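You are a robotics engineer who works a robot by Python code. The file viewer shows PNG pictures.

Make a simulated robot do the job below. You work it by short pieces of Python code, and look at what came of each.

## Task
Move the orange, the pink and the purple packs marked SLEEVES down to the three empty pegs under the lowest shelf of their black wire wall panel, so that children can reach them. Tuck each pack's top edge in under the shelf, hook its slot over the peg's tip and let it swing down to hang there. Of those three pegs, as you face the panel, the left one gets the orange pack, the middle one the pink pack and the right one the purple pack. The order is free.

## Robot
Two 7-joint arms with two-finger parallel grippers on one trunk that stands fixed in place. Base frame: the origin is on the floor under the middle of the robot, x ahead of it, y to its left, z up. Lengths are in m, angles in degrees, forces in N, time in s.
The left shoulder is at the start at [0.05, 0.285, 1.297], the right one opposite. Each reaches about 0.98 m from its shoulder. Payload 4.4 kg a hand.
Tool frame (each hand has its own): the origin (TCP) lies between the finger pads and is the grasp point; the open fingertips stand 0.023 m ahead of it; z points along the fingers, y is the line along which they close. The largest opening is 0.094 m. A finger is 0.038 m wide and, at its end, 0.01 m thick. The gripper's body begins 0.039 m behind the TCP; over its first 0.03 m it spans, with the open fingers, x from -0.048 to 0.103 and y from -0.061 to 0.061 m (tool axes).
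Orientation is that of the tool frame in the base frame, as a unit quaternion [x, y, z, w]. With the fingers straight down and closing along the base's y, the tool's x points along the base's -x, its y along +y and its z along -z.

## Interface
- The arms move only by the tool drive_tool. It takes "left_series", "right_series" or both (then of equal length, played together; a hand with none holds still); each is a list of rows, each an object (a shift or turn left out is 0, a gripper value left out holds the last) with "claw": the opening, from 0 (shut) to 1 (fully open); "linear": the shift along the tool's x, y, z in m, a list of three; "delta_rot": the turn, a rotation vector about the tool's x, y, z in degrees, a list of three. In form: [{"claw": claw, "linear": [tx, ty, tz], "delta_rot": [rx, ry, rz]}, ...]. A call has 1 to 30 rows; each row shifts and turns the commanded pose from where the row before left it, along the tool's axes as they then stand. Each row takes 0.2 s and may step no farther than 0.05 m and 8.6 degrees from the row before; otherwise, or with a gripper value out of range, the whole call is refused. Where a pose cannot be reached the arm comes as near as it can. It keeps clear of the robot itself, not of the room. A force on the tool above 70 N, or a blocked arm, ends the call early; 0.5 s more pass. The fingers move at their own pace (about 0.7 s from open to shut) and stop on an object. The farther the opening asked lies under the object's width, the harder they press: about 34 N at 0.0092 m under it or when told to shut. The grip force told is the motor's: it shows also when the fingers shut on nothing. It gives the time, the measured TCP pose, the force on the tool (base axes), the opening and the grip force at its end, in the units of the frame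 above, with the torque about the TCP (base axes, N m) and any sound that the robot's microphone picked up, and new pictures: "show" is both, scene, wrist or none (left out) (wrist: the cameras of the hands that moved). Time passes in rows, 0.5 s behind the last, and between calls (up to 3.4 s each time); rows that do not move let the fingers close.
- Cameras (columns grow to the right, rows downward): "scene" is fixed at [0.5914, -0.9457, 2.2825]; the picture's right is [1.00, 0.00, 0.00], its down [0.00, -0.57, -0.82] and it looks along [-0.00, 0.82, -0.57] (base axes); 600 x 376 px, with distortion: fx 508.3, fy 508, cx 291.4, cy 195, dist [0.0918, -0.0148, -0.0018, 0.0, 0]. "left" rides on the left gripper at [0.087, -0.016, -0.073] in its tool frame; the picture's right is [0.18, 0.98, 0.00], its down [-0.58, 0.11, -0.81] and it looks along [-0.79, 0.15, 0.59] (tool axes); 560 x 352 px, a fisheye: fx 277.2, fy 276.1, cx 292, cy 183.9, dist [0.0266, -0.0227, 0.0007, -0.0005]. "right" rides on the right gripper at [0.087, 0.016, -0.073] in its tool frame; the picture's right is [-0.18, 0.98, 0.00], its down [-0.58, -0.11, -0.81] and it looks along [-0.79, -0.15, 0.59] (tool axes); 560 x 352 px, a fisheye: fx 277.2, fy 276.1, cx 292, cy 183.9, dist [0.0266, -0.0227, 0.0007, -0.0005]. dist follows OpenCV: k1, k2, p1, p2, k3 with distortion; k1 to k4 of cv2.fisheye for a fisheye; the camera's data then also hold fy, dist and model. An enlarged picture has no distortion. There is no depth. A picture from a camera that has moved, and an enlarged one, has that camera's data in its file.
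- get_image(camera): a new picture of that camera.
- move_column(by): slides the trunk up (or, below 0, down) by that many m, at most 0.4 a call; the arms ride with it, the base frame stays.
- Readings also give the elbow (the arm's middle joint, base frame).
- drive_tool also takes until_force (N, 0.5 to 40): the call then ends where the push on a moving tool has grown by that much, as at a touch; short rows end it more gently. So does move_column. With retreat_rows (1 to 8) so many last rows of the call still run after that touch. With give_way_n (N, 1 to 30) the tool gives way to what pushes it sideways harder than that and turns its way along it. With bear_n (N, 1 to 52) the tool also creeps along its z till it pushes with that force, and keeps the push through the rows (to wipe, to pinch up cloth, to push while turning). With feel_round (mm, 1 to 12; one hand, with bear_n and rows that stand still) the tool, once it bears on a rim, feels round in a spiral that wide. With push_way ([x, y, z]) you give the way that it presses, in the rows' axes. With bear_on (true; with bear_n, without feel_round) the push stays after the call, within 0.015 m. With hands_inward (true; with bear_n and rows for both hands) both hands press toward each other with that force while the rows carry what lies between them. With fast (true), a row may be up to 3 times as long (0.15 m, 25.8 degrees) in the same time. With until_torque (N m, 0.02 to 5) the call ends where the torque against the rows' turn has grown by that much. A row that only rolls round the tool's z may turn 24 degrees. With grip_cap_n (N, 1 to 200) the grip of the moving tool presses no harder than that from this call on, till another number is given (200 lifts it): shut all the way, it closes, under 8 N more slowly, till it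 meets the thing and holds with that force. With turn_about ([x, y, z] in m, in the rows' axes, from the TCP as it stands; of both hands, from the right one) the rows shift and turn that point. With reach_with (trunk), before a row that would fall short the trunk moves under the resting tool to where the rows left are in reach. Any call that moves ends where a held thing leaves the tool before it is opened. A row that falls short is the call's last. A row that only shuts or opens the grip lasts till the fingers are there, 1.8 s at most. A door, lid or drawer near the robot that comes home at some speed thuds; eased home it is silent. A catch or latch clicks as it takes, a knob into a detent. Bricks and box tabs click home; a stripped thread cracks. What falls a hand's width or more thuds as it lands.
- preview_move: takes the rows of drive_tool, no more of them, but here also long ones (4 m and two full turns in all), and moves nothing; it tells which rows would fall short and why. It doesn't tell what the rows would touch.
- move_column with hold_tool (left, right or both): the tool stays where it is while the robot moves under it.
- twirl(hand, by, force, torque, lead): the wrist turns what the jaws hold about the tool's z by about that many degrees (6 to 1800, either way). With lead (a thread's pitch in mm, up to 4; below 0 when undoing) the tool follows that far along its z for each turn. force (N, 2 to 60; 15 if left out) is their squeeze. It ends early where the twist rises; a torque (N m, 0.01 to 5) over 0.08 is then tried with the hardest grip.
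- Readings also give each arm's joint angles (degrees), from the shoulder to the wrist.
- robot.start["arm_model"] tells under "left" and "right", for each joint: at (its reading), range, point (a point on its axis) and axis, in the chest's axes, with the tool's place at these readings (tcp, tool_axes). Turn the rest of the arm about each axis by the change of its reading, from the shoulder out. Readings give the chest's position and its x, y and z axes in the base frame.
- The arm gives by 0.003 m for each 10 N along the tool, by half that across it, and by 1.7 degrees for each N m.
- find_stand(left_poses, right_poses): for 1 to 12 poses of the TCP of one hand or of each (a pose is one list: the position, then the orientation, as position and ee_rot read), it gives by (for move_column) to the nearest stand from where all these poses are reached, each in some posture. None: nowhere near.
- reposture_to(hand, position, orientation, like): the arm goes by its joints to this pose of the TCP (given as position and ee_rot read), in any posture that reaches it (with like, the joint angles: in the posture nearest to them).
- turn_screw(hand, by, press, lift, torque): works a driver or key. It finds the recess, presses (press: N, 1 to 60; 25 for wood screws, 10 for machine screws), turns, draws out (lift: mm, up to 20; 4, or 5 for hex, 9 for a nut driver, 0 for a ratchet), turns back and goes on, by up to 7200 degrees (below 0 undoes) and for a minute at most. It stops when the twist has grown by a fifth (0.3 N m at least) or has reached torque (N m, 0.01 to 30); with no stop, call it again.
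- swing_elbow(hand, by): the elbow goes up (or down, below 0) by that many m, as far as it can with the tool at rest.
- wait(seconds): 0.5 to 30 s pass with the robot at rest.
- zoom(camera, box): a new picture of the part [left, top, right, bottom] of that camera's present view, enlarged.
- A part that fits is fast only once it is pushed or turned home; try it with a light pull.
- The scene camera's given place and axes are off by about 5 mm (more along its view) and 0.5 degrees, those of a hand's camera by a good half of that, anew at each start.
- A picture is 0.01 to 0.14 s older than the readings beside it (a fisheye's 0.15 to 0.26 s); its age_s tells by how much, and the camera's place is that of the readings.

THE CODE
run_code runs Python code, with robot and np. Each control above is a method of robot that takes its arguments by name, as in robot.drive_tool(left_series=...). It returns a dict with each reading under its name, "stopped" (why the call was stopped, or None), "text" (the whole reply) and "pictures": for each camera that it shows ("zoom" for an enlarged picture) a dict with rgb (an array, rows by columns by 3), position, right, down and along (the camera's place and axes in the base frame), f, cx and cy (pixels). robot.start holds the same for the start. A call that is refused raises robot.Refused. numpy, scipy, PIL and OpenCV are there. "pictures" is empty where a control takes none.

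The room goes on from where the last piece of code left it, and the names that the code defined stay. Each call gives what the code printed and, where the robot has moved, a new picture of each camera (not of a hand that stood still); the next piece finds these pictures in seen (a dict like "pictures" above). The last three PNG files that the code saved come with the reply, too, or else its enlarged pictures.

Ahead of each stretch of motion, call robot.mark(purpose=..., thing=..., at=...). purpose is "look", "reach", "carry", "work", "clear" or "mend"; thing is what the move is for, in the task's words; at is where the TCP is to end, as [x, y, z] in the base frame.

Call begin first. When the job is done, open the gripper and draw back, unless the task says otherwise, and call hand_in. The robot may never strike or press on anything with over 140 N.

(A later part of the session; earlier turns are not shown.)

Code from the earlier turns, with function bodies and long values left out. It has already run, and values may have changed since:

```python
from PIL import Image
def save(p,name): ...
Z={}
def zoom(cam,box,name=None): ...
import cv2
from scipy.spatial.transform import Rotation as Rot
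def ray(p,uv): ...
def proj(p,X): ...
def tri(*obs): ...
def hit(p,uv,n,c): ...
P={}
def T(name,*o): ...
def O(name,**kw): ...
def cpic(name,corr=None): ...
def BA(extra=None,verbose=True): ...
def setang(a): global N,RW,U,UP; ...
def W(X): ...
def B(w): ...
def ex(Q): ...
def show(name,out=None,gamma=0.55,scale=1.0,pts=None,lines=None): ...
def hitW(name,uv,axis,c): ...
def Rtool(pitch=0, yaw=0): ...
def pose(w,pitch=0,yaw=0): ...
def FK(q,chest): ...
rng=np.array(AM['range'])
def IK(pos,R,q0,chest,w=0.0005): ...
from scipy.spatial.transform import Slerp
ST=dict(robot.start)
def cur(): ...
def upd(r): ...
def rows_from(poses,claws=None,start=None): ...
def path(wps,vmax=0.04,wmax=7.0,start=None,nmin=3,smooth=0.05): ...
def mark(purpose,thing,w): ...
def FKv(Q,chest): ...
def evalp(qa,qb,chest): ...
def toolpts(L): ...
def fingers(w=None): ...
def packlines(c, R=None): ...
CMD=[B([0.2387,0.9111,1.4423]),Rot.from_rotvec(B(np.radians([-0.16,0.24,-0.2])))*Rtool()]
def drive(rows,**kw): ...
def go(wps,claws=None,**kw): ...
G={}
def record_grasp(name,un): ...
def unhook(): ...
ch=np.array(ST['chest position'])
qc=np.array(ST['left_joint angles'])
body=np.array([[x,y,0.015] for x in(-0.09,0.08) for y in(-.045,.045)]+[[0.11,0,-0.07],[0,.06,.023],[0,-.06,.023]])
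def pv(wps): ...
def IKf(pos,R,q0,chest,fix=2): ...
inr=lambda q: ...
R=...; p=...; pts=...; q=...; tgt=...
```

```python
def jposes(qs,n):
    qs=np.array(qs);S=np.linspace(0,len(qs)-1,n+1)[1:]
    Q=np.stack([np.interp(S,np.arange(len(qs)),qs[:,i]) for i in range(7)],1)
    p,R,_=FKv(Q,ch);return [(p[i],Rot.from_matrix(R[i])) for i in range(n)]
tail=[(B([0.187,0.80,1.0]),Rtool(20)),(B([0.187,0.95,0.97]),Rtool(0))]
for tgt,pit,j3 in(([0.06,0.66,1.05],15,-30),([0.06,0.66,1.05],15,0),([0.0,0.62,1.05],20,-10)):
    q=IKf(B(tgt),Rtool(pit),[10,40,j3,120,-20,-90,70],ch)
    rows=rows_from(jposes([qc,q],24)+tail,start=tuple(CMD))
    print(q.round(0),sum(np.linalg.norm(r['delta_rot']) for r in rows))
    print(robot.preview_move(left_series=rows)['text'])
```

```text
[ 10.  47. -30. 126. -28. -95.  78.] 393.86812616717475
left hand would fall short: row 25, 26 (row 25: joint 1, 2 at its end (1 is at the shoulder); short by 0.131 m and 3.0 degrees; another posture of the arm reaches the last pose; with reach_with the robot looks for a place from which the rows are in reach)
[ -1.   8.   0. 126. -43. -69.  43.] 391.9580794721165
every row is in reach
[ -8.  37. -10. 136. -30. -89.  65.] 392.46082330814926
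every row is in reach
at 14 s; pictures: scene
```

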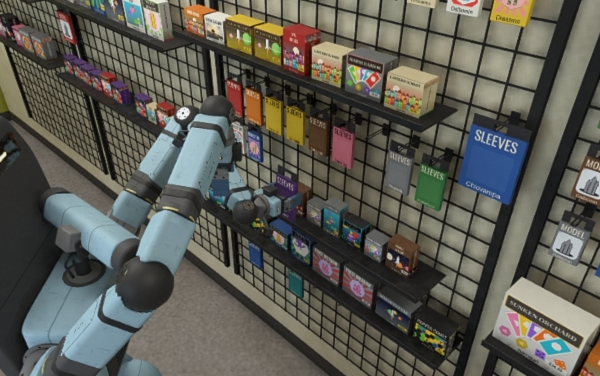

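```python
def resample(poses,vmax=0.04,wmax=8.2,ease=(True,True)):
    ps=np.array([CMD[0]]+[p for p,_ in poses]);Rs=Rot.concatenate([CMD[1]]+[R for _,R in poses])
    seg=np.maximum(np.linalg.norm(np.diff(ps,axis=0),axis=1)/vmax,np.degrees((Rs[:-1].inv()*Rs[1:]).magnitude())/wmax)+1e-9
    s=np.concatenate([[0],np.cumsum(seg)]);n=2
    while True:
        i=np.arange(n)+.5;v=np.minimum(1,np.minimum(i if ease[0] else 99,n-i if ease[1] else 99+0*i)/2.0)
        if v.sum()>=s[-1]: break
        n+=1
    c=np.minimum(np.cumsum(v)/v.sum()*s[-1],s[-1]);Ro=Slerp(s,Rs)(c)
    return [(np.array([np.interp(c[k],s,ps[:,i]) for i in range(3)]),Ro[k]) for k in range(n)]
p,R,pts=FKv(np.linspace(qc,q,41),ch)
print('max n',W(p[:,None]+np.einsum('nij,kj->nki',R,body))[...,1].max())
full=resample(jposes([qc,q],48));print(len(full))
h=len(full)//2
r=drive(rows_from(full[:h],start=tuple(CMD)))
print(robot.preview_move(left_series=rows_from(full[h:]+tail,start=tuple(CMD)))['text'])
```

```text
max n 0.7620999088080594
48
t 19.1 stopped None W [0.0953 0.6119 1.2293] rot(u,n,z) [113.8  127.13 -20.57] F [ 0.1 -0.1 -0.3] w 0.0866 g 19.4
 q [-51.2, 88.2, 42.5, 130.8, -86.7, -1.1, 5.4] elbow [-0.4577  0.5375  1.2867] chest [-0.0002, -0.001, 1.2979] []
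 meas-cmd mm [ 0.1  0.3 -1.3] [ 0.07 -0.22  0.27]
every row is in reach
at 19 s; pictures: scene, left
```

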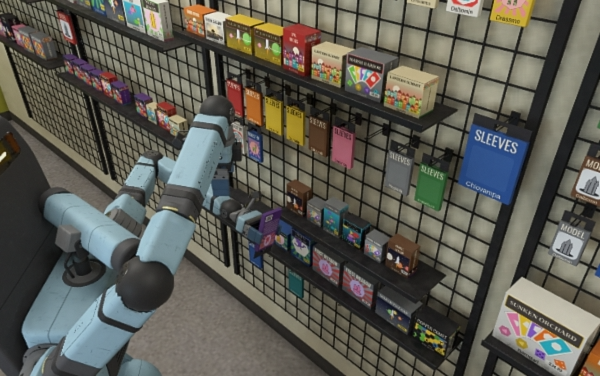

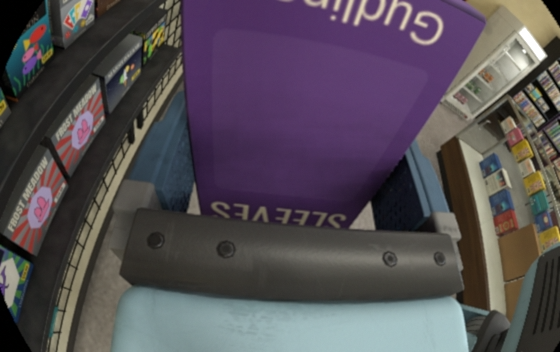

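```python
r=drive(rows_from(full[h:],start=tuple(CMD)))
for dz in(0.25,0.28,0.31):
    pv([([0.187,0.80,0.67+dz],Rtool(20)),([0.187,0.95,0.655+dz],Rtool(0))])
if not r['stopped']:
    r=upd(robot.move_column(by=-0.29));print(r['text'][-260:]);CMD[0]=CMD[0]+[0,0,-0.29]
```

```text
t 24.3 stopped None W [-0.0001  0.6199  1.0496] rot(u,n,z) [-19.74  -0.07   0.26] F [ 0.4  0.  -1.3] w 0.0866 g 20.2
 q [-66.4, 127.9, 22.1, 136.0, 14.7, -103.0, 146.1] elbow [-0.2269  0.6436  1.3855] chest [-0.0009, 0.0011, 1.2963] []
 meas-cmd mm [-0.1 -0.1 -0.4] [ 0.26 -0.02  0.26]
left hand would fall short: row 1, 2 (row 1: joint 1, 2 at its end (1 is at the shoulder); short by 0.2 m and 0.0 degrees; another posture of the arm reaches the last pose; with reach_with the robot looks for a place from which the rows are in reach)
left hand would fall short: row 1, 2 (row 1: joint 1, 2 at its end (1 is at the shoulder); short by 0.174 m and 0.0 degrees; another posture of the arm reaches the last pose; with reach_with the robot looks for a place from which the rows are in reach)
left hand would fall short: row 1, 2 (row 1: joint 1, 2 at its end (1 is at the shoulder); short by 0.142 m and 0.0 degrees; another posture of the arm reaches the last pose; with reach_with the robot looks for a place from which the rows are in reach)
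t 28.3 stopped None W [0.0004 0.6201 0.7596] rot(u,n,z) [-19.68  -0.1    0.29] F [ 0.4 -0.2 -1.2] w 0.0866 g 19.8
 q [-66.6, 127.8, 22.2, 135.9, 14.6, -103.0, 145.9] elbow [-0.2255  0.6414  1.0945] chest [0.0002, 0.0003, 1.0073] []
t angles: [139.8, 0.3, -83.8, 61.8, 134.8, -115.2, 74.8]
right_elbow: [0.3189, -0.2672, 1.3274]
trunk travel left (down, up): [-0.087, 0.477]
chest position: [0.0002, 0.0003, 1.0073]
chest axes: [[1.0, 0.0, -0.0002], [0.0, 1.0, -0.0001], [0.0002, 0.0001, 1.0]]
at 28 s; pictures: scene, right, left
```

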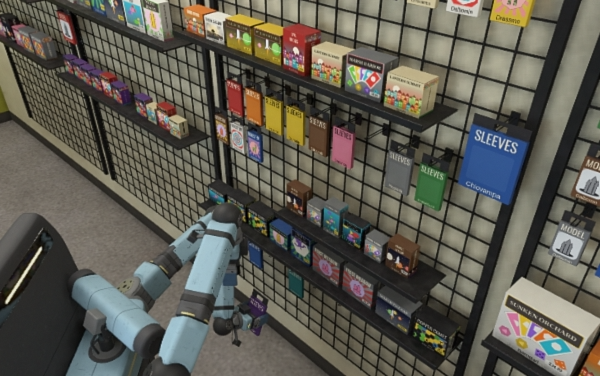

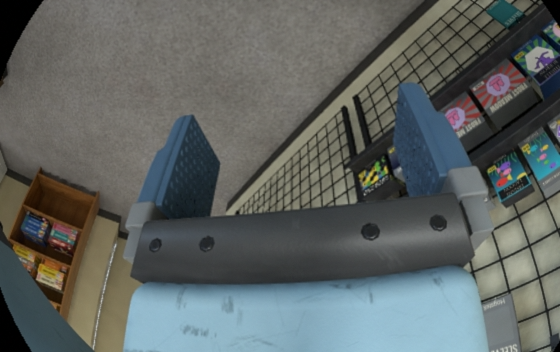

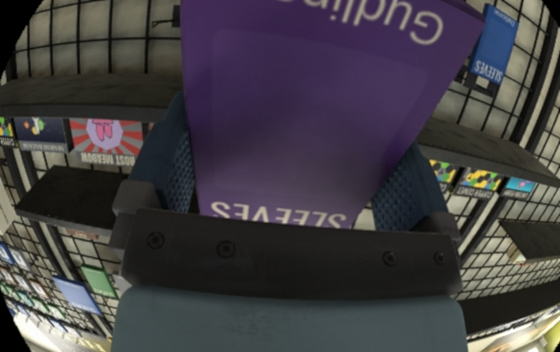

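```python
Z['l4']=robot.get_image(camera='left')['pictures']['left']
zoom('left',[120,0,200,80],'l_t3a');zoom('left',[445,0,545,110],'l_t1a');zoom('right',[420,0,540,110],'r_t')
show('l_t3a');show('l_t1a');show('r_t')
ch=np.array(ST['chest position']);qc=np.array(ST['left_joint angles'])
for tgt,pit in(([0.10,0.70,0.72],20),([0.05,0.66,0.74],20),([0.0,0.62,0.76],20)):
    for j3 in(-45,-20,0,15):
        q=IKf(B(tgt),Rtool(pit),[10,30,j3,120,-10,-90,70],ch)
        if not inr(q): print('range',q);continue
        p,R,pts=FKv(np.linspace(qc,q,41),ch)
        mx=W(p[:,None]+np.einsum('nij,kj->nki',R,body))[...,1].max();ev=evalp(qc,q,ch)
        print(tgt,q.round(0),np.round(ev,3),mx.round(3),np.degrees((Rot.from_matrix(R)*Rtool(20).inv()).magnitude()).max().round())
```

```text
l_t3a (560, 560, 3) 1074.4 939.2 999.1
l_t1a (560, 560, 3) 304.3 -92.8 652.4
r_t (560, 560, 3) 491.5 -249.7 653.5
[0.1, 0.7, 0.72] [ 25.  50. -45. 116. -18. -94.  87.] [0.196 0.015 0.739 0.593] 0.793 22.0
[0.1, 0.7, 0.72] [  9.  32. -20. 116. -31. -84.  67.] [0.189 0.017 0.741 0.592] 0.792 17.0
[0.1, 0.7, 0.72] [  5.   6.   0. 116. -42. -68.  44.] [0.196 0.023 0.746 0.595] 0.795 14.0
[0.1, 0.7, 0.72] [  7. -15.  15. 116. -45. -52.  25.] [0.212 0.022 0.756 0.602] 0.802 14.0
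[0.05, 0.66, 0.74] [ 20.  58. -45. 126. -16. -98.  91.] [0.172 0.008 0.708 0.558] 0.757 19.0
[0.05, 0.66, 0.74] [  3.  40. -20. 126. -28. -90.  70.] [0.16  0.011 0.707 0.556] 0.756 15.0
[0.05, 0.66, 0.74] [ -2.  10.   0. 126. -38. -73.  44.] [0.164 0.018 0.71  0.558] 0.759 11.0
[0.05, 0.66, 0.74] [  1. -15.  15. 126. -41. -55.  21.] [0.177 0.019 0.719 0.566] 0.767 9.0
[0.0, 0.62, 0.76] [  16.   66.  -45.  136.  -15. -103.   96.] [0.153 0.003 0.681 0.528] 0.727 16.0
[0.0, 0.62, 0.76] [ -3.  50. -20. 136. -25. -96.  77.] [0.136 0.005 0.678 0.524] 0.724 12.0
[0.0, 0.62, 0.76] [-10.  17.   0. 136. -35. -78.  47.] [0.138 0.015 0.679 0.527] 0.728 8.0
[0.0, 0.62, 0.76] [ -6. -14.  15. 136. -36. -59.  19.] [0.15  0.016 0.686 0.536] 0.737 6.0
at 28 s; pictures: l_t3a.png, l_t1a.png, r_t.png
```

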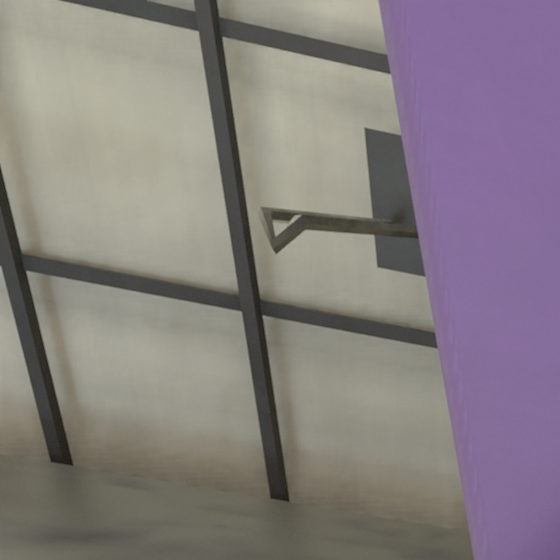

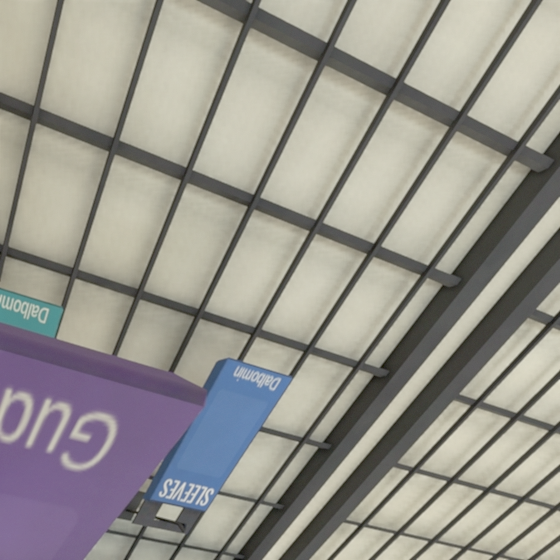

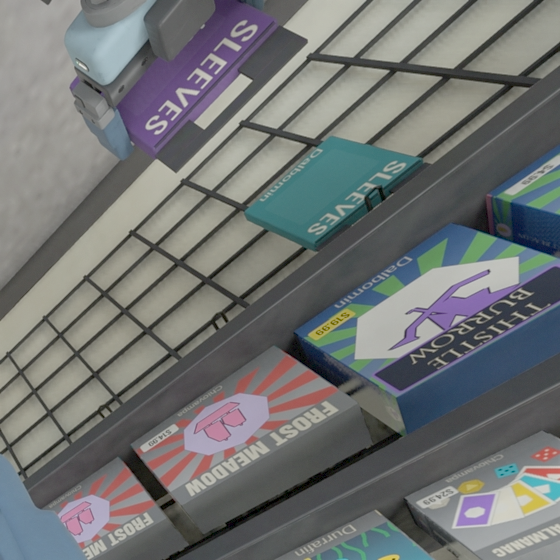

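```python
def zoomat(cam,w,half,name,**kw):
    Z[cam[0]+'_tmp']=robot.get_image(camera=cam)['pictures'][cam]
    u,v=proj(cpic(cam[0]+'_tmp'),B(w))[0];H,Wd=Z[cam[0]+'_tmp']['rgb'].shape[:2]
    box=[int(max(0,u-half)),int(max(0,v-half)),int(min(Wd,u+half)),int(min(H,v+half))]
    zoom(cam,box,name);show(name,**kw)
zoomat('right',[0.118,0.908,0.742],24,'r_t23',pts=B([[0.048,0.908,0.742],[0.187,0.908,0.7437]]))
zoomat('left',[-0.37,0.93,0.68],42,'l_blue',pts=B([[-0.369,0.908,0.740]]))
zoomat('right',[-0.09,0.93,0.68],20,'r_teal',pts=B([[-0.09,0.908,0.742]]))
```

```text
r_t23 (560, 560, 3) 1511.0 -990.6 1188.5
l_blue (560, 560, 3) 725.8 -474.2 726.3
r_teal (560, 560, 3) 1089.0 -1062.3 1314.5
at 28 s; pictures: r_t23.png, l_blue.png, r_teal.png
```

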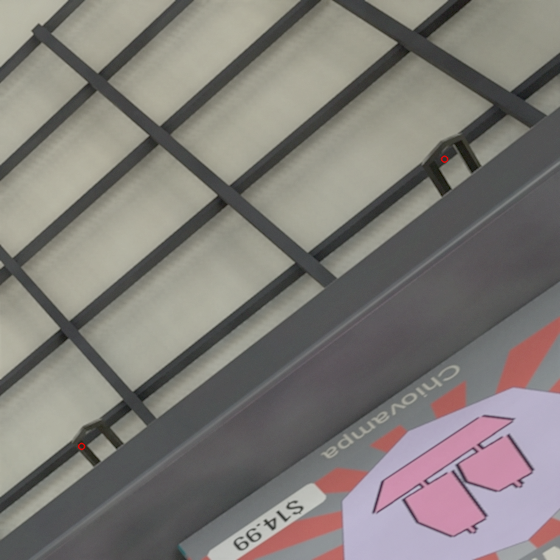

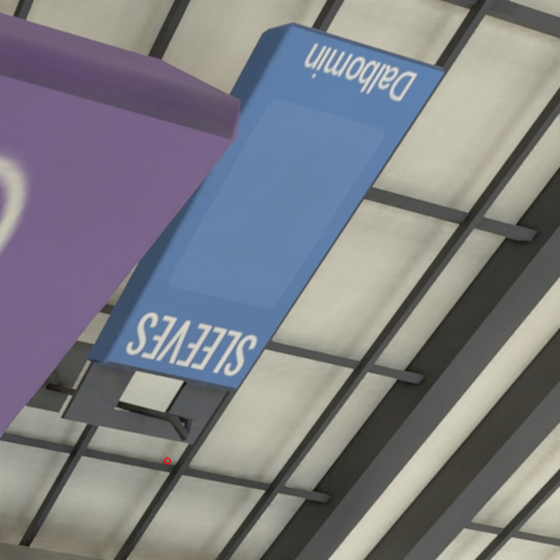

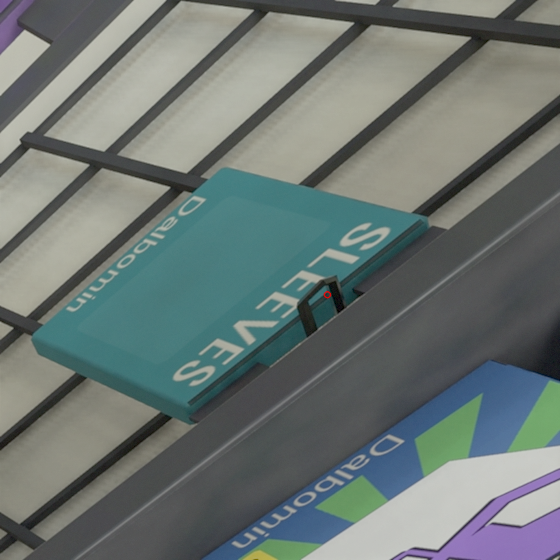

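```python
O('tip3',l_t3a=(277,248),s_t3=(428,287),r_t23=(88,426))
O('bend3R',l_t3a=(266,213),s_t3=(455,298),r_t23=(79,442))
O('bend3L',l_t3a=(304,221),r_t23=(103,426))
O('tip2',s_t2=(405,293),r_t23=(444,144))
O('tipT',s_t2=(116,91),r_teal=(321,286))
O('tipB',s_blue=(198,95),l_blue=(186,437))
O('blueBL',l_blue=(444,70),s_blue=(202,256));O('blueBR',l_blue=(293,24),s_blue=(306,332))
O('tealBR',r_teal=(32,335));O('tealBL',r_teal=(219,168),s_t2=(95,318),l_t1a=(62,307))
def ex(Q):
    r=[(Q['orBR'][2]-Q['purBR'][2])/0.001,(Q['orHTR'][2]-Q['purHTR'][2])/0.001,(Q['blueBR'][2]-Q['tealBR'][2])/0.001]
    r+=[(Q[k][2]-Q['tip3'][2])/0.0007 for k in('tip2','tipT','tipB')]
    return r
BA(ex)
```

```text
pinkBL [0.0838 0.948  1.3627] {'r_pp': np.float64(1.1), 'l_pp': np.float64(1.1), 'l_pink1': np.float64(0.4)}
pinkBR [0.1676 0.9475 1.3623] {'s_pp': np.float64(0.1), 'r_pp': np.float64(0.7), 'l_pp': np.float64(0.4)}
pinkTR [0.1678 0.9461 1.5008] {'s_pp': np.float64(0.9), 'r_pp': np.float64(0.8)}
purBL [0.1967 0.9439 1.3647] {'r_pp': np.float64(0.0), 'l_pp': np.float64(0.0)}
purBR [0.2825 0.9477 1.3629] {'s_pp': np.float64(0.3), 'r_pp': np.float64(0.8), 'l_pp': np.float64(0.2)}
orBL [-0.3729  0.94    1.3634] {'s_or': np.float64(0.8), 'l_or': np.float64(1.0)}
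orBR [-0.2885  0.9424  1.363 ] {'s_or': np.float64(0.3), 'l_or': np.float64(0.6)}
orTL [-0.3714  0.938   1.5008] {'s_or': np.float64(0.5), 'l_or': np.float64(0.5)}
orTR [-0.2853  0.938   1.5022] {'s_or': np.float64(0.6), 'l_or': np.float64(0.7)}
blueBL [-0.4153  0.9425  0.5649] {'s_peg1': np.float64(0.4), 'l_peg': np.float64(2.5), 'l_blue': np.float64(0.6), 's_blue': np.float64(0.7)}
blueBR [-0.3292  0.9417  0.5653] {'s_peg1': np.float64(0.3), 'l_peg': np.float64(1.4), 'l_blue': np.float64(0.3), 's_blue': np.float64(0.7)}
tealBR [-0.0513  0.9446  0.5654] {'s_peg2': np.float64(0.9), 'l_peg': np.float64(3.2), 'r_shelf': np.float64(4.3), 'r_teal': np.float64(0.7)}
purHTL [0.1956 0.9537 1.53  ] {'s_purpeg': np.float64(0.1), 'r_purpeg': np.float64(0.1), 'l_pur1': np.float64(0.1)}
purHTR [0.2825 0.9547 1.5303] {'s_purpeg': np.float64(0.4), 'r_purpeg': np.float64(0.6), 'l_pur1': np.float64(0.5)}
purHBR [0.2823 0.9554 1.4992] {'s_purpeg': np.float64(0.6), 'r_purpeg': np.float64(0.7)}
purSTR [0.2559 0.9532 1.5199] {'s_purpeg': np.float64(0.1), 'r_purpeg': np.float64(0.1), 'l_pur1': np.float64(0.0)}
purSBR [0.2559 0.954  1.5011] {'s_purpeg': np.float64(0.7), 'r_purpeg': np.float64(0.8)}
purTip [0.2399 0.9121 1.5247] {'s_purpeg': np.float64(0.5), 'r_purpeg': np.float64(0.9), 'l_pur1': np.float64(0.5)}
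purBendR [0.2444 0.9204 1.518 ] {'s_purpeg': np.float64(0.2), 'r_purpeg': np.float64(0.4), 'l_pur1': np.float64(0.2)}
purRootL [0.2335 1.0235 1.5178] {'s_purpeg': np.float64(0.1), 'r_purpeg': np.float64(0.1)}
purRootR [0.2444 1.0223 1.5185] {'s_purpeg': np.float64(0.2), 'r_purpeg': np.float64(0.3)}
purPlTR [0.2507 1.0219 1.5332] {'s_purpeg': np.float64(0.4), 'r_purpeg': np.float64(0.5)}
purPlTL [0.2272 1.0228 1.5328] {'s_purpeg': np.float64(0.4), 'r_purpeg': np.float64(0.5)}
orHTR [-0.2886  0.9491  1.5301] {'s_or': np.float64(0.5), 'l_orpeg': np.float64(0.2)}
orTip [-0.3313  0.9057  1.525 ] {'s_or': np.float64(0.7), 'l_orpeg': np.float64(0.2)}
orRootR [-0.3252  1.0113  1.5197] {'s_or': np.float64(0.8), 'l_orpeg': np.float64(0.2)}
shBot [0.6595 0.8498 0.8307] {'s_shR': np.float64(0.1), 'l_shR': np.float64(0.5), 'r_shR': np.float64(0.6)}
shTop [0.6589 0.8498 0.8513] {'s_shR': np.float64(0.5), 'l_shR': np.float64(0.6), 'r_shR': np.float64(0.4)}
ccTR [0.656  0.9082 0.9487] {'s_shR': np.float64(0.5), 'l_shR': np.float64(0.9), 'r_shR': np.float64(0.4)}
ccBR [0.6577 0.9091 0.8395] {'s_shR': np.float64(0.3), 'l_shR': np.float64(0.9), 'r_shR': np.float64(0.5)}
purSTL [0.2225 0.9536 1.5195] {'l_pur1': np.float64(0.1), 'r_purpeg': np.float64(0.1)}
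purTL [0.1965 0.9479 1.4983] {'l_pur1': np.float64(0.2), 'r_purpeg': np.float64(0.3), 's_purpeg': np.float64(0.5)}
purTR [0.2817 0.9473 1.4985] {'l_pur1': np.float64(0.1), 'r_purpeg': np.float64(0.1)}
tip3 [0.1838 0.9154 0.7275] {'l_t3a': np.float64(0.2), 's_t3': np.float64(0.6), 'r_t23': np.float64(1.6)}
bend3R [0.1892 0.9243 0.7201] {'l_t3a': np.float64(0.2), 's_t3': np.float64(0.3), 'r_t23': np.float64(0.8)}
bend3L [0.1792 0.9258 0.7203] {'l_t3a': np.float64(0.4), 'r_t23': np.float64(0.7)}
tip2 [0.0448 0.9145 0.7275] {'s_t2': np.float64(0.4), 'r_t23': np.float64(0.5)}
tipT [-0.0937  0.9137  0.7277] {'s_t2': np.float64(0.5), 'r_teal': np.float64(0.7)}
tipB [-0.3716  0.9106  0.7275] {'s_blue': np.float64(0.3), 'l_blue': np.float64(0.3)}
tealBL [-0.1354  0.9431  0.5651] {'r_teal': np.float64(0.6), 's_t2': np.float64(0.4), 'l_t1a': np.float64(0.5)}
s [-0.0571 -0.0559 -0.137 ] [ 1.457  -7.2552 -8.1362]
l [ 0.0092 -0.1039  0.0568] [-1.3728 -0.885   0.964 ]
r [-0.067  -0.2491  0.0306] [ 1.0716 -0.1699 -2.0521]
at 28 s; pictures: none, as the robot has not moved
```

```python
mark('carry','purple SLEEVES pack',[0.184,0.95,0.647])
done=False
for tgt,pit,j3 in(([0.05,0.66,0.74],20,-20),([0.02,0.64,0.74],20,-15),([0.0,0.62,0.75],20,-10)):
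    q=IKf(B(tgt),Rtool(pit),[10,30,j3,120,-10,-90,70],ch);ps_=pose(tgt,pit)
    try:
        r=upd(robot.reposture_to(hand='left',position=ps_[:3],orientation=ps_[3:],like=[float(a) for a in q]))
        CMD[:]=[B(tgt),Rtool(pit)];done=True;break
    except robot.Refused as e: print('refused',e)
```

```text
t 33.5 stopped None W [0.0497 0.6603 0.7395] rot(u,n,z) [-20.13   0.09   0.14] F [ 0.1  0.3 -1.6] w 0.0866 g 20.0
 q [45.9, 65.0, -75.4, 126.2, -6.8, -101.4, 105.1] elbow [-0.3319  0.5992  0.8764] chest [0.0007, 0.0008, 1.007] []
at 34 s; pictures: scene, left
```

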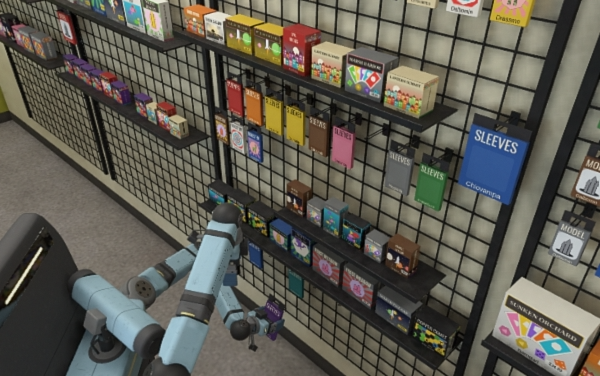

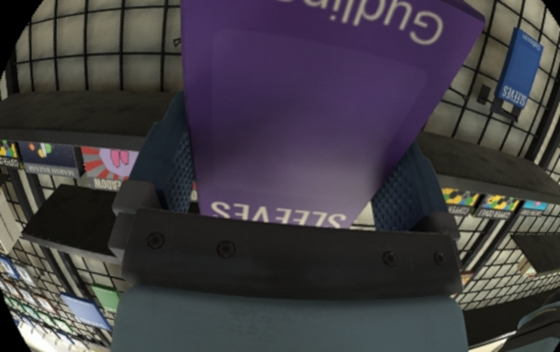

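```python
zoomat('left',[0.184,0.915,0.7275],25,'l_t3b',pts=B([[0.1838,0.9154,0.7275]]))
def at_slot(name,S,th):
    R=Rtool(th)*G[name]['R'].inv()
    return (W(B(S)-R.apply(G[name]['slot'])),R)
TIP={'purple':np.array([0.184,0.9154,0.7275]),'pink':np.array([0.0448,0.9145,0.7275]),'orange':np.array([-0.2327,0.912,0.7275])}
def hookpath(name):
    t=TIP[name]
    return [at_slot(name,t+[0,0.0,-0.0015],20),at_slot(name,t+[0,0.014,-0.007],20),at_slot(name,t+[0,0.030,-0.010],15),at_slot(name,t+[0,0.040,-0.013],5)]
name='purple';t=TIP[name]
pre=[at_slot(name,t+[0,-0.10,0.004],20),at_slot(name,t+[0,-0.016,0.0],20)]
txt=robot.preview_move(left_series=rows_from([(B(w),R) for w,R in pre+hookpath(name)],start=tuple(CMD)))['text'];print(txt)
if txt.startswith('every'):
    r=drive(go(pre,vmax=0.03))
```

```text
l_t3b (560, 560, 3) 1931.2 1232.4 1424.1
every row is in reach
t 36.3 stopped None W [0.1828 0.8695 0.6649] rot(u,n,z) [-19.9   -0.19   0.14] F [ 0.4  0.9 -0.7] w 0.0866 g 20.2
 q [54.7, 44.8, -74.8, 78.1, -5.5, -73.7, 100.7] elbow [-0.1879  0.6171  0.8307] chest [0.0007, 0.0009, 1.0072] []
 meas-cmd mm [-1.2 -0.6 -1. ] [-0.09 -0.04 -0.  ]
at 36 s; pictures: scene, left, l_t3b.png
```

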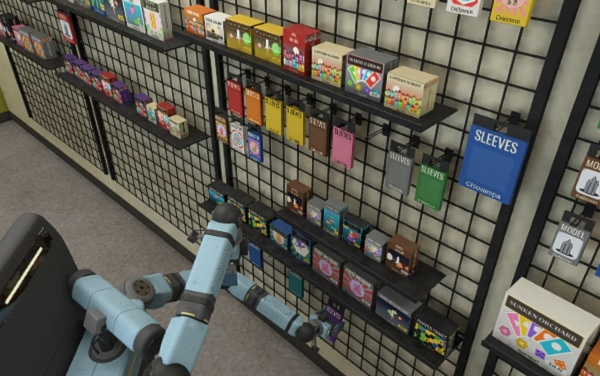

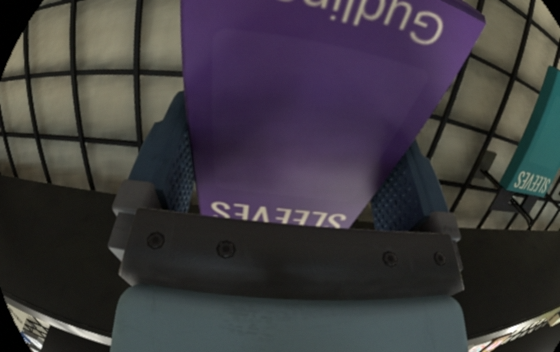

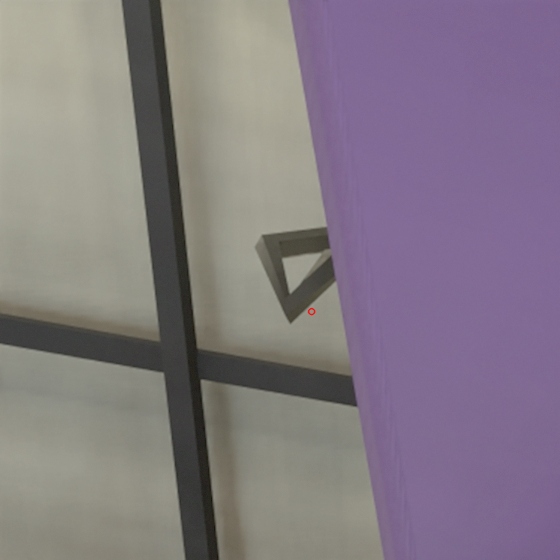

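```python
def heldlines(name):
    p,R=cur();Rp=R*G[name]['R'];S=p+R.apply(G[name]['slot'])
    return packlines(W(S+Rp.apply([0.07,0,0])),Rp)
zoomat('scene',t+[0,-0.02,-0.01],22,'s_c3',scale=1.5,pts=B([t]),lines=heldlines(name)[1:])
zoomat('right',t+[0,-0.02,-0.01],20,'r_c3',scale=1.5,pts=B([t]),lines=heldlines(name)[1:])
zoomat('left',[-0.08,0.93,0.71],40,'l_c3',scale=1.0,pts=[P['tipT'],P['tip2']])
```

```text
s_c3 (377, 600, 3) 4380.5 -65.4 -790.6
r_c3 (560, 560, 3) 2089.0 -1190.8 1405.2
l_c3 (560, 560, 3) 850.1 -699.3 164.9
at 36 s; pictures: s_c3.png, r_c3.png, l_c3.png
```

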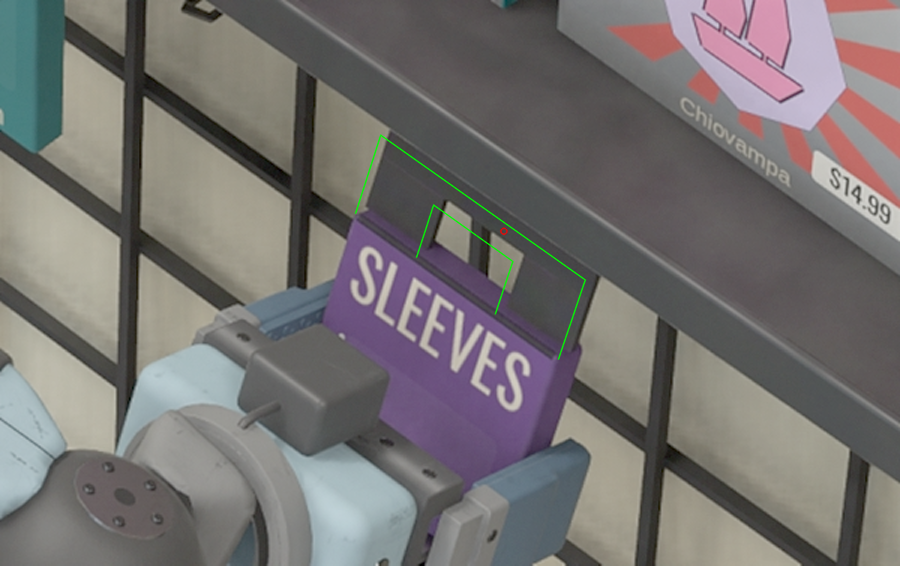

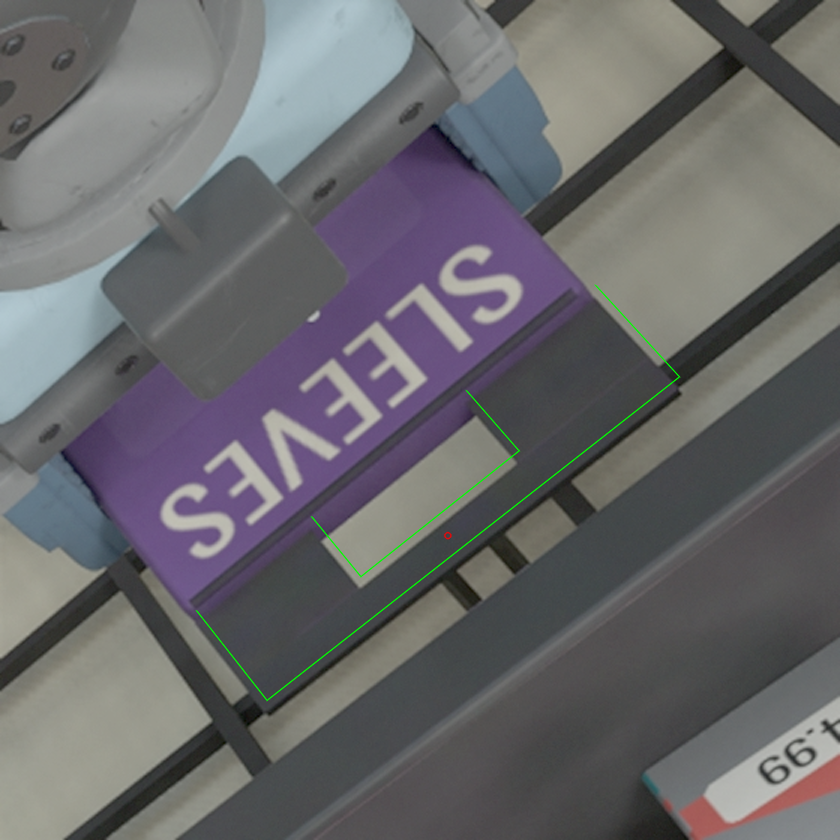

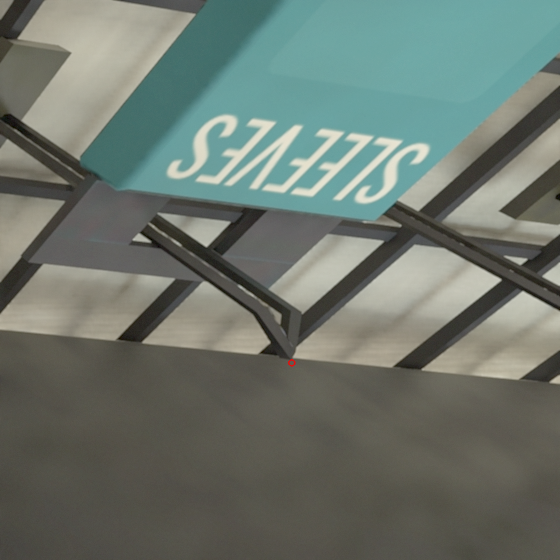

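```python
TIP['purple']=np.array([0.185,0.9145,0.7275])
r=drive(go(hookpath(name),vmax=0.006,wmax=2.5,smooth=0.005),until_force=4)
zoomat('scene',t+[0,0,-0.03],30,'s_c3',scale=1.5,pts=B([t]))
zoomat('right',t+[0,0,-0.01],20,'r_c3',scale=1.5,pts=B([t]),lines=heldlines(name)[1:])
```

```text
t 40.1 stopped None W [0.1844 0.9419 0.6484] rot(u,n,z) [-4.8   0.05  0.26] F [-0.1 -0.7 -0.7] w 0.0866 g 19.2
 q [55.1, 38.3, -76.7, 58.5, -23.6, -65.5, 111.6] elbow [-0.1432  0.6086  0.8141] chest [0.0008, 0.0009, 1.0072] []
 meas-cmd mm [-0.6 -0.2  1. ] [0.   0.21 0.12]
s_c3 (377, 600, 3) 3220.8 12.2 -537.4
r_c3 (560, 560, 3) 2089.0 -1218.1 1368.6
at 40 s; pictures: scene, left, s_c3.png, r_c3.png
```

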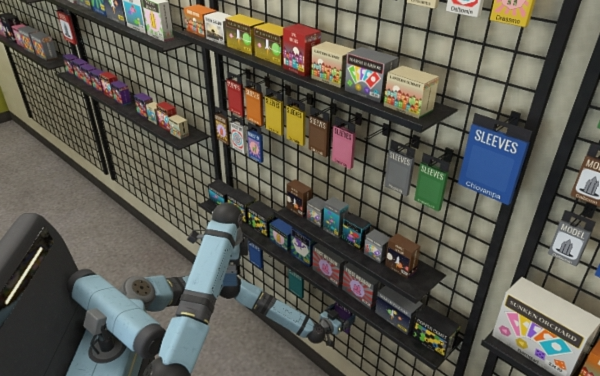

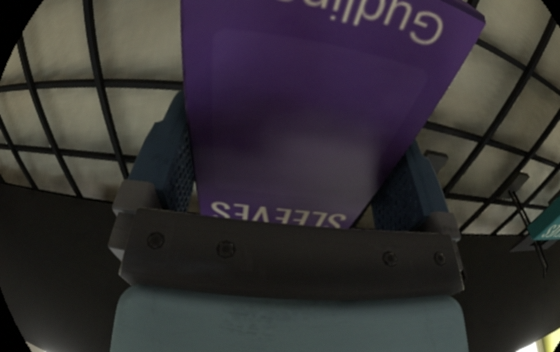

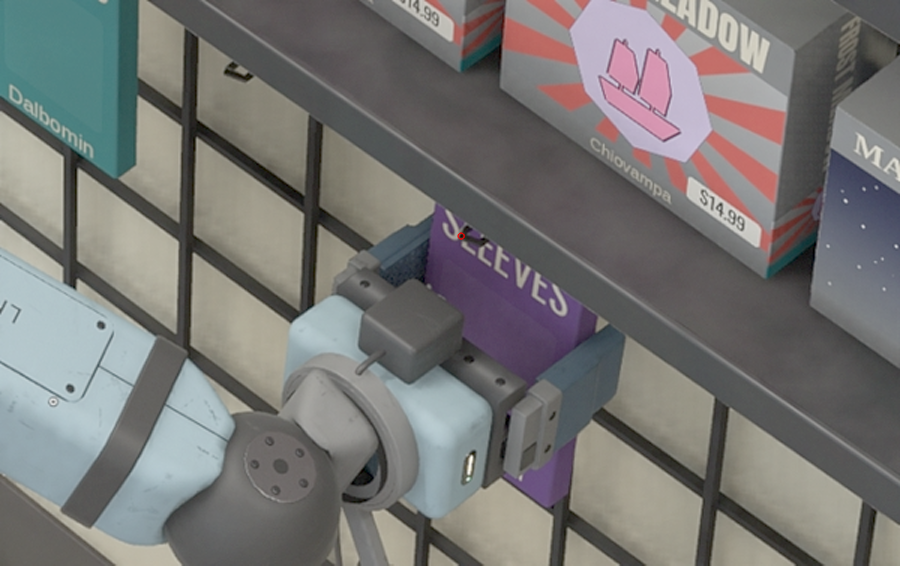

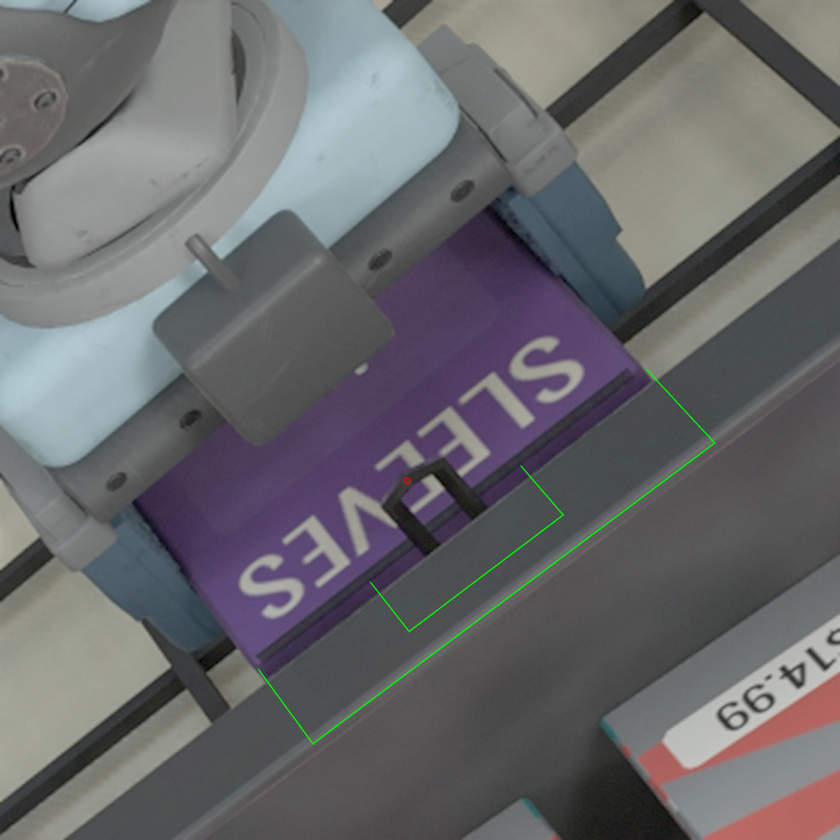

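```python
def release(name,du=0):
    w=W(CMD[0]);R=CMD[1];end=w+[du,-0.15,0.012]
    mark('clear',name+' SLEEVES pack',end)
    st=(B(w+[0,0,-0.002]),R)
    rows=rows_from([st],start=tuple(CMD))+[{'claw':1.0},{'linear':[0,0,0]}]
    rows+=rows_from(path([(w+[0,-0.07,0.0],R),(end,R)],start=st,vmax=0.025,smooth=0.02),start=st)
    return drive(rows)
r=release('purple',-0.01)
zoomat('left',[0.184,0.93,0.71],70,'l_d3',pts=B([TIP['purple']]))
zoomat('left',TIP['pink'],35,'l_d2',pts=B([TIP['pink']]))
zoomat('left',TIP['orange'],25,'l_d1',pts=B([TIP['orange']]))
```

```text
t 43.0 stopped None W [0.1759 0.7926 0.6597] rot(u,n,z) [-4.76 -0.06  0.15] F [ 0.6  0.2 -1.1] w 0.094 g 0.1
 q [49.4, 45.0, -78.1, 87.5, -23.8, -87.4, 108.1] elbow [-0.1991  0.606   0.805 ] chest [0.0006, 0.0008, 1.0069] []
 meas-cmd mm [0.9 0.4 0.3] [0.05 0.1  0.02]
l_d3 (560, 560, 3) 938.4 360.9 614.0
l_d2 (560, 560, 3) 1766.5 -523.1 560.2
l_d1 (560, 560, 3) 1501.5 -1608.8 328.1
at 43 s; pictures: scene, left, l_d3.png, l_d2.png, l_d1.png
```

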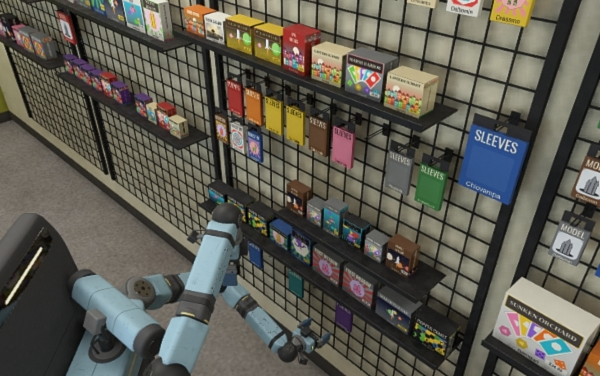

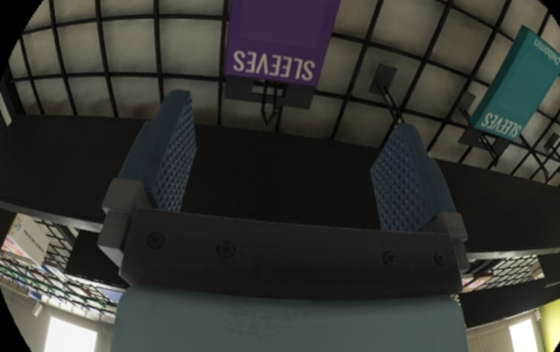

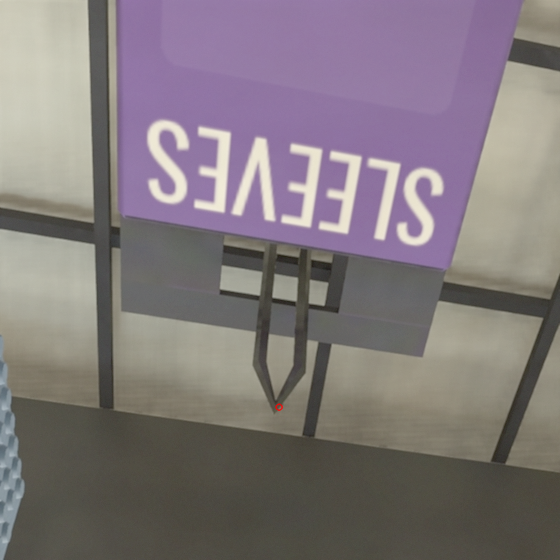

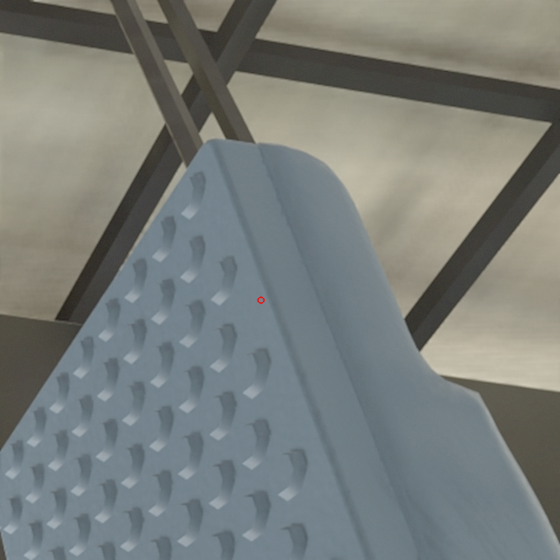

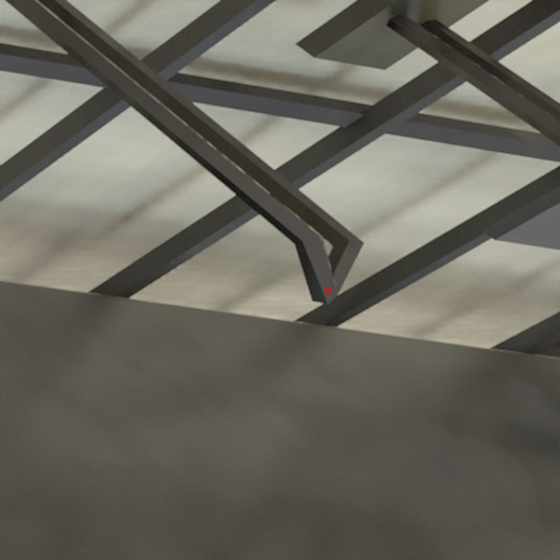

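```python
wps=[([0.165,0.77,0.80],Rtool(4)),([0.135,0.77,1.22],Rtool(0)),([0.125,0.82,1.44],Rtool(0)),([0.125,0.908,1.441],Rtool(0))]
rows=go(wps,vmax=0.045,smooth=0.07);print(len(rows))
txt=robot.preview_move(left_series=rows+[{'linear':[0,0,0.042]},{'linear':[-0.017,0,0]}])['text'];print(txt)
if txt.startswith('every'):
    mark('reach','pink SLEEVES pack',[0.125,0.949,1.441])
    r=drive(rows)
    Z['l5']=robot.get_image(camera='left')['pictures']['left']
    show('l5',scale=2,lines=fingers()+packlines([0.125,0.955,1.44]))
```

```text
22
every row is in reach
t 47.8 stopped None W [0.1256 0.9084 1.4424] rot(u,n,z) [ 0.11  0.04 -0.24] F [-0.2  0.2  0. ] w 0.094 g 0.1
 q [111.2, 37.2, -55.9, 59.9, 7.3, -76.1, 39.2] elbow [-0.116   0.6316  1.1394] chest [0.0008, 0.0009, 1.0075] []
 meas-cmd mm [0.6 0.4 1.4] [ 0.11  0.04 -0.24]
at 48 s; pictures: scene, left, l5.png
```

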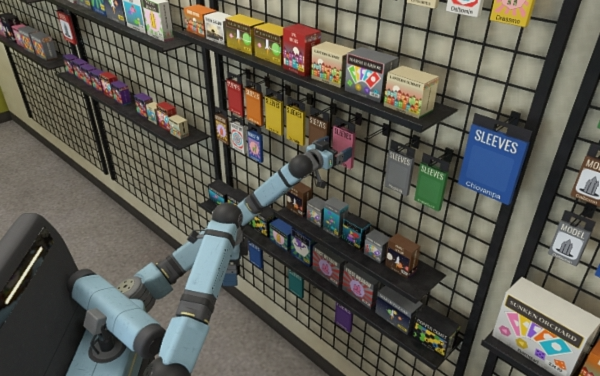

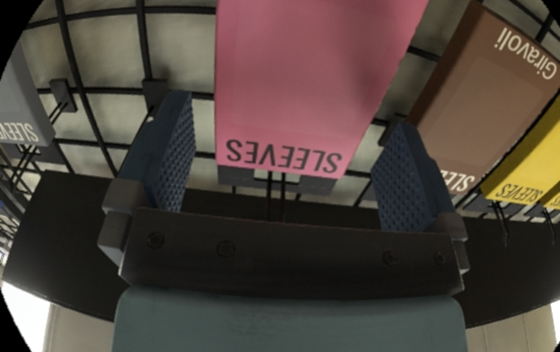

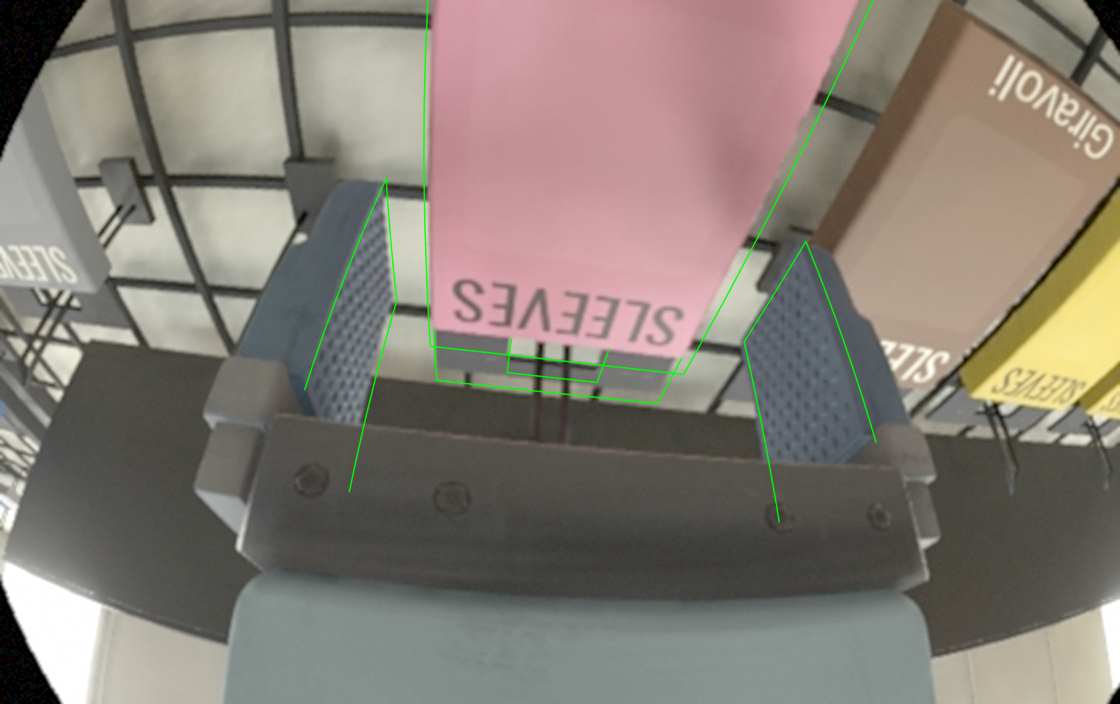

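```python
r=drive(go([([0.124,0.949,1.4408],Rtool())],vmax=0.015)+[{'linear':[0,0,0]},{'claw':0.0}],grip_cap_n=20)
Z['l6']=robot.get_image(camera='left')['pictures']['left']
def blend(a,b,out):
    im=((np.asarray(Z[a]['rgb'])/255.)**.55+(np.asarray(Z[b]['rgb'])/255.)**.55)*127
    Image.fromarray(cv2.resize(im.astype(np.uint8),None,fx=2,fy=2,interpolation=cv2.INTER_CUBIC)).save(out)
blend('l3','l6','cmp.png')
record_grasp('pink',0.955)
```

```text
t 49.6 stopped None W [0.124  0.9472 1.4408] rot(u,n,z) [ 0.15 -0.06  0.02] F [ 0.7  0.1 -0.8] w 0.087 g 15.0
 q [112.0, 34.8, -55.7, 50.5, 6.6, -69.0, 38.1] elbow [-0.1002  0.6266  1.1512] chest [0.0006, 0.0008, 1.0075] []
 meas-cmd mm [ 0.  -1.8  0. ] [ 0.15 -0.06  0.02]
[-0.0692 -0.0001  0.008 ]
at 50 s; pictures: scene, left, cmp.png
```

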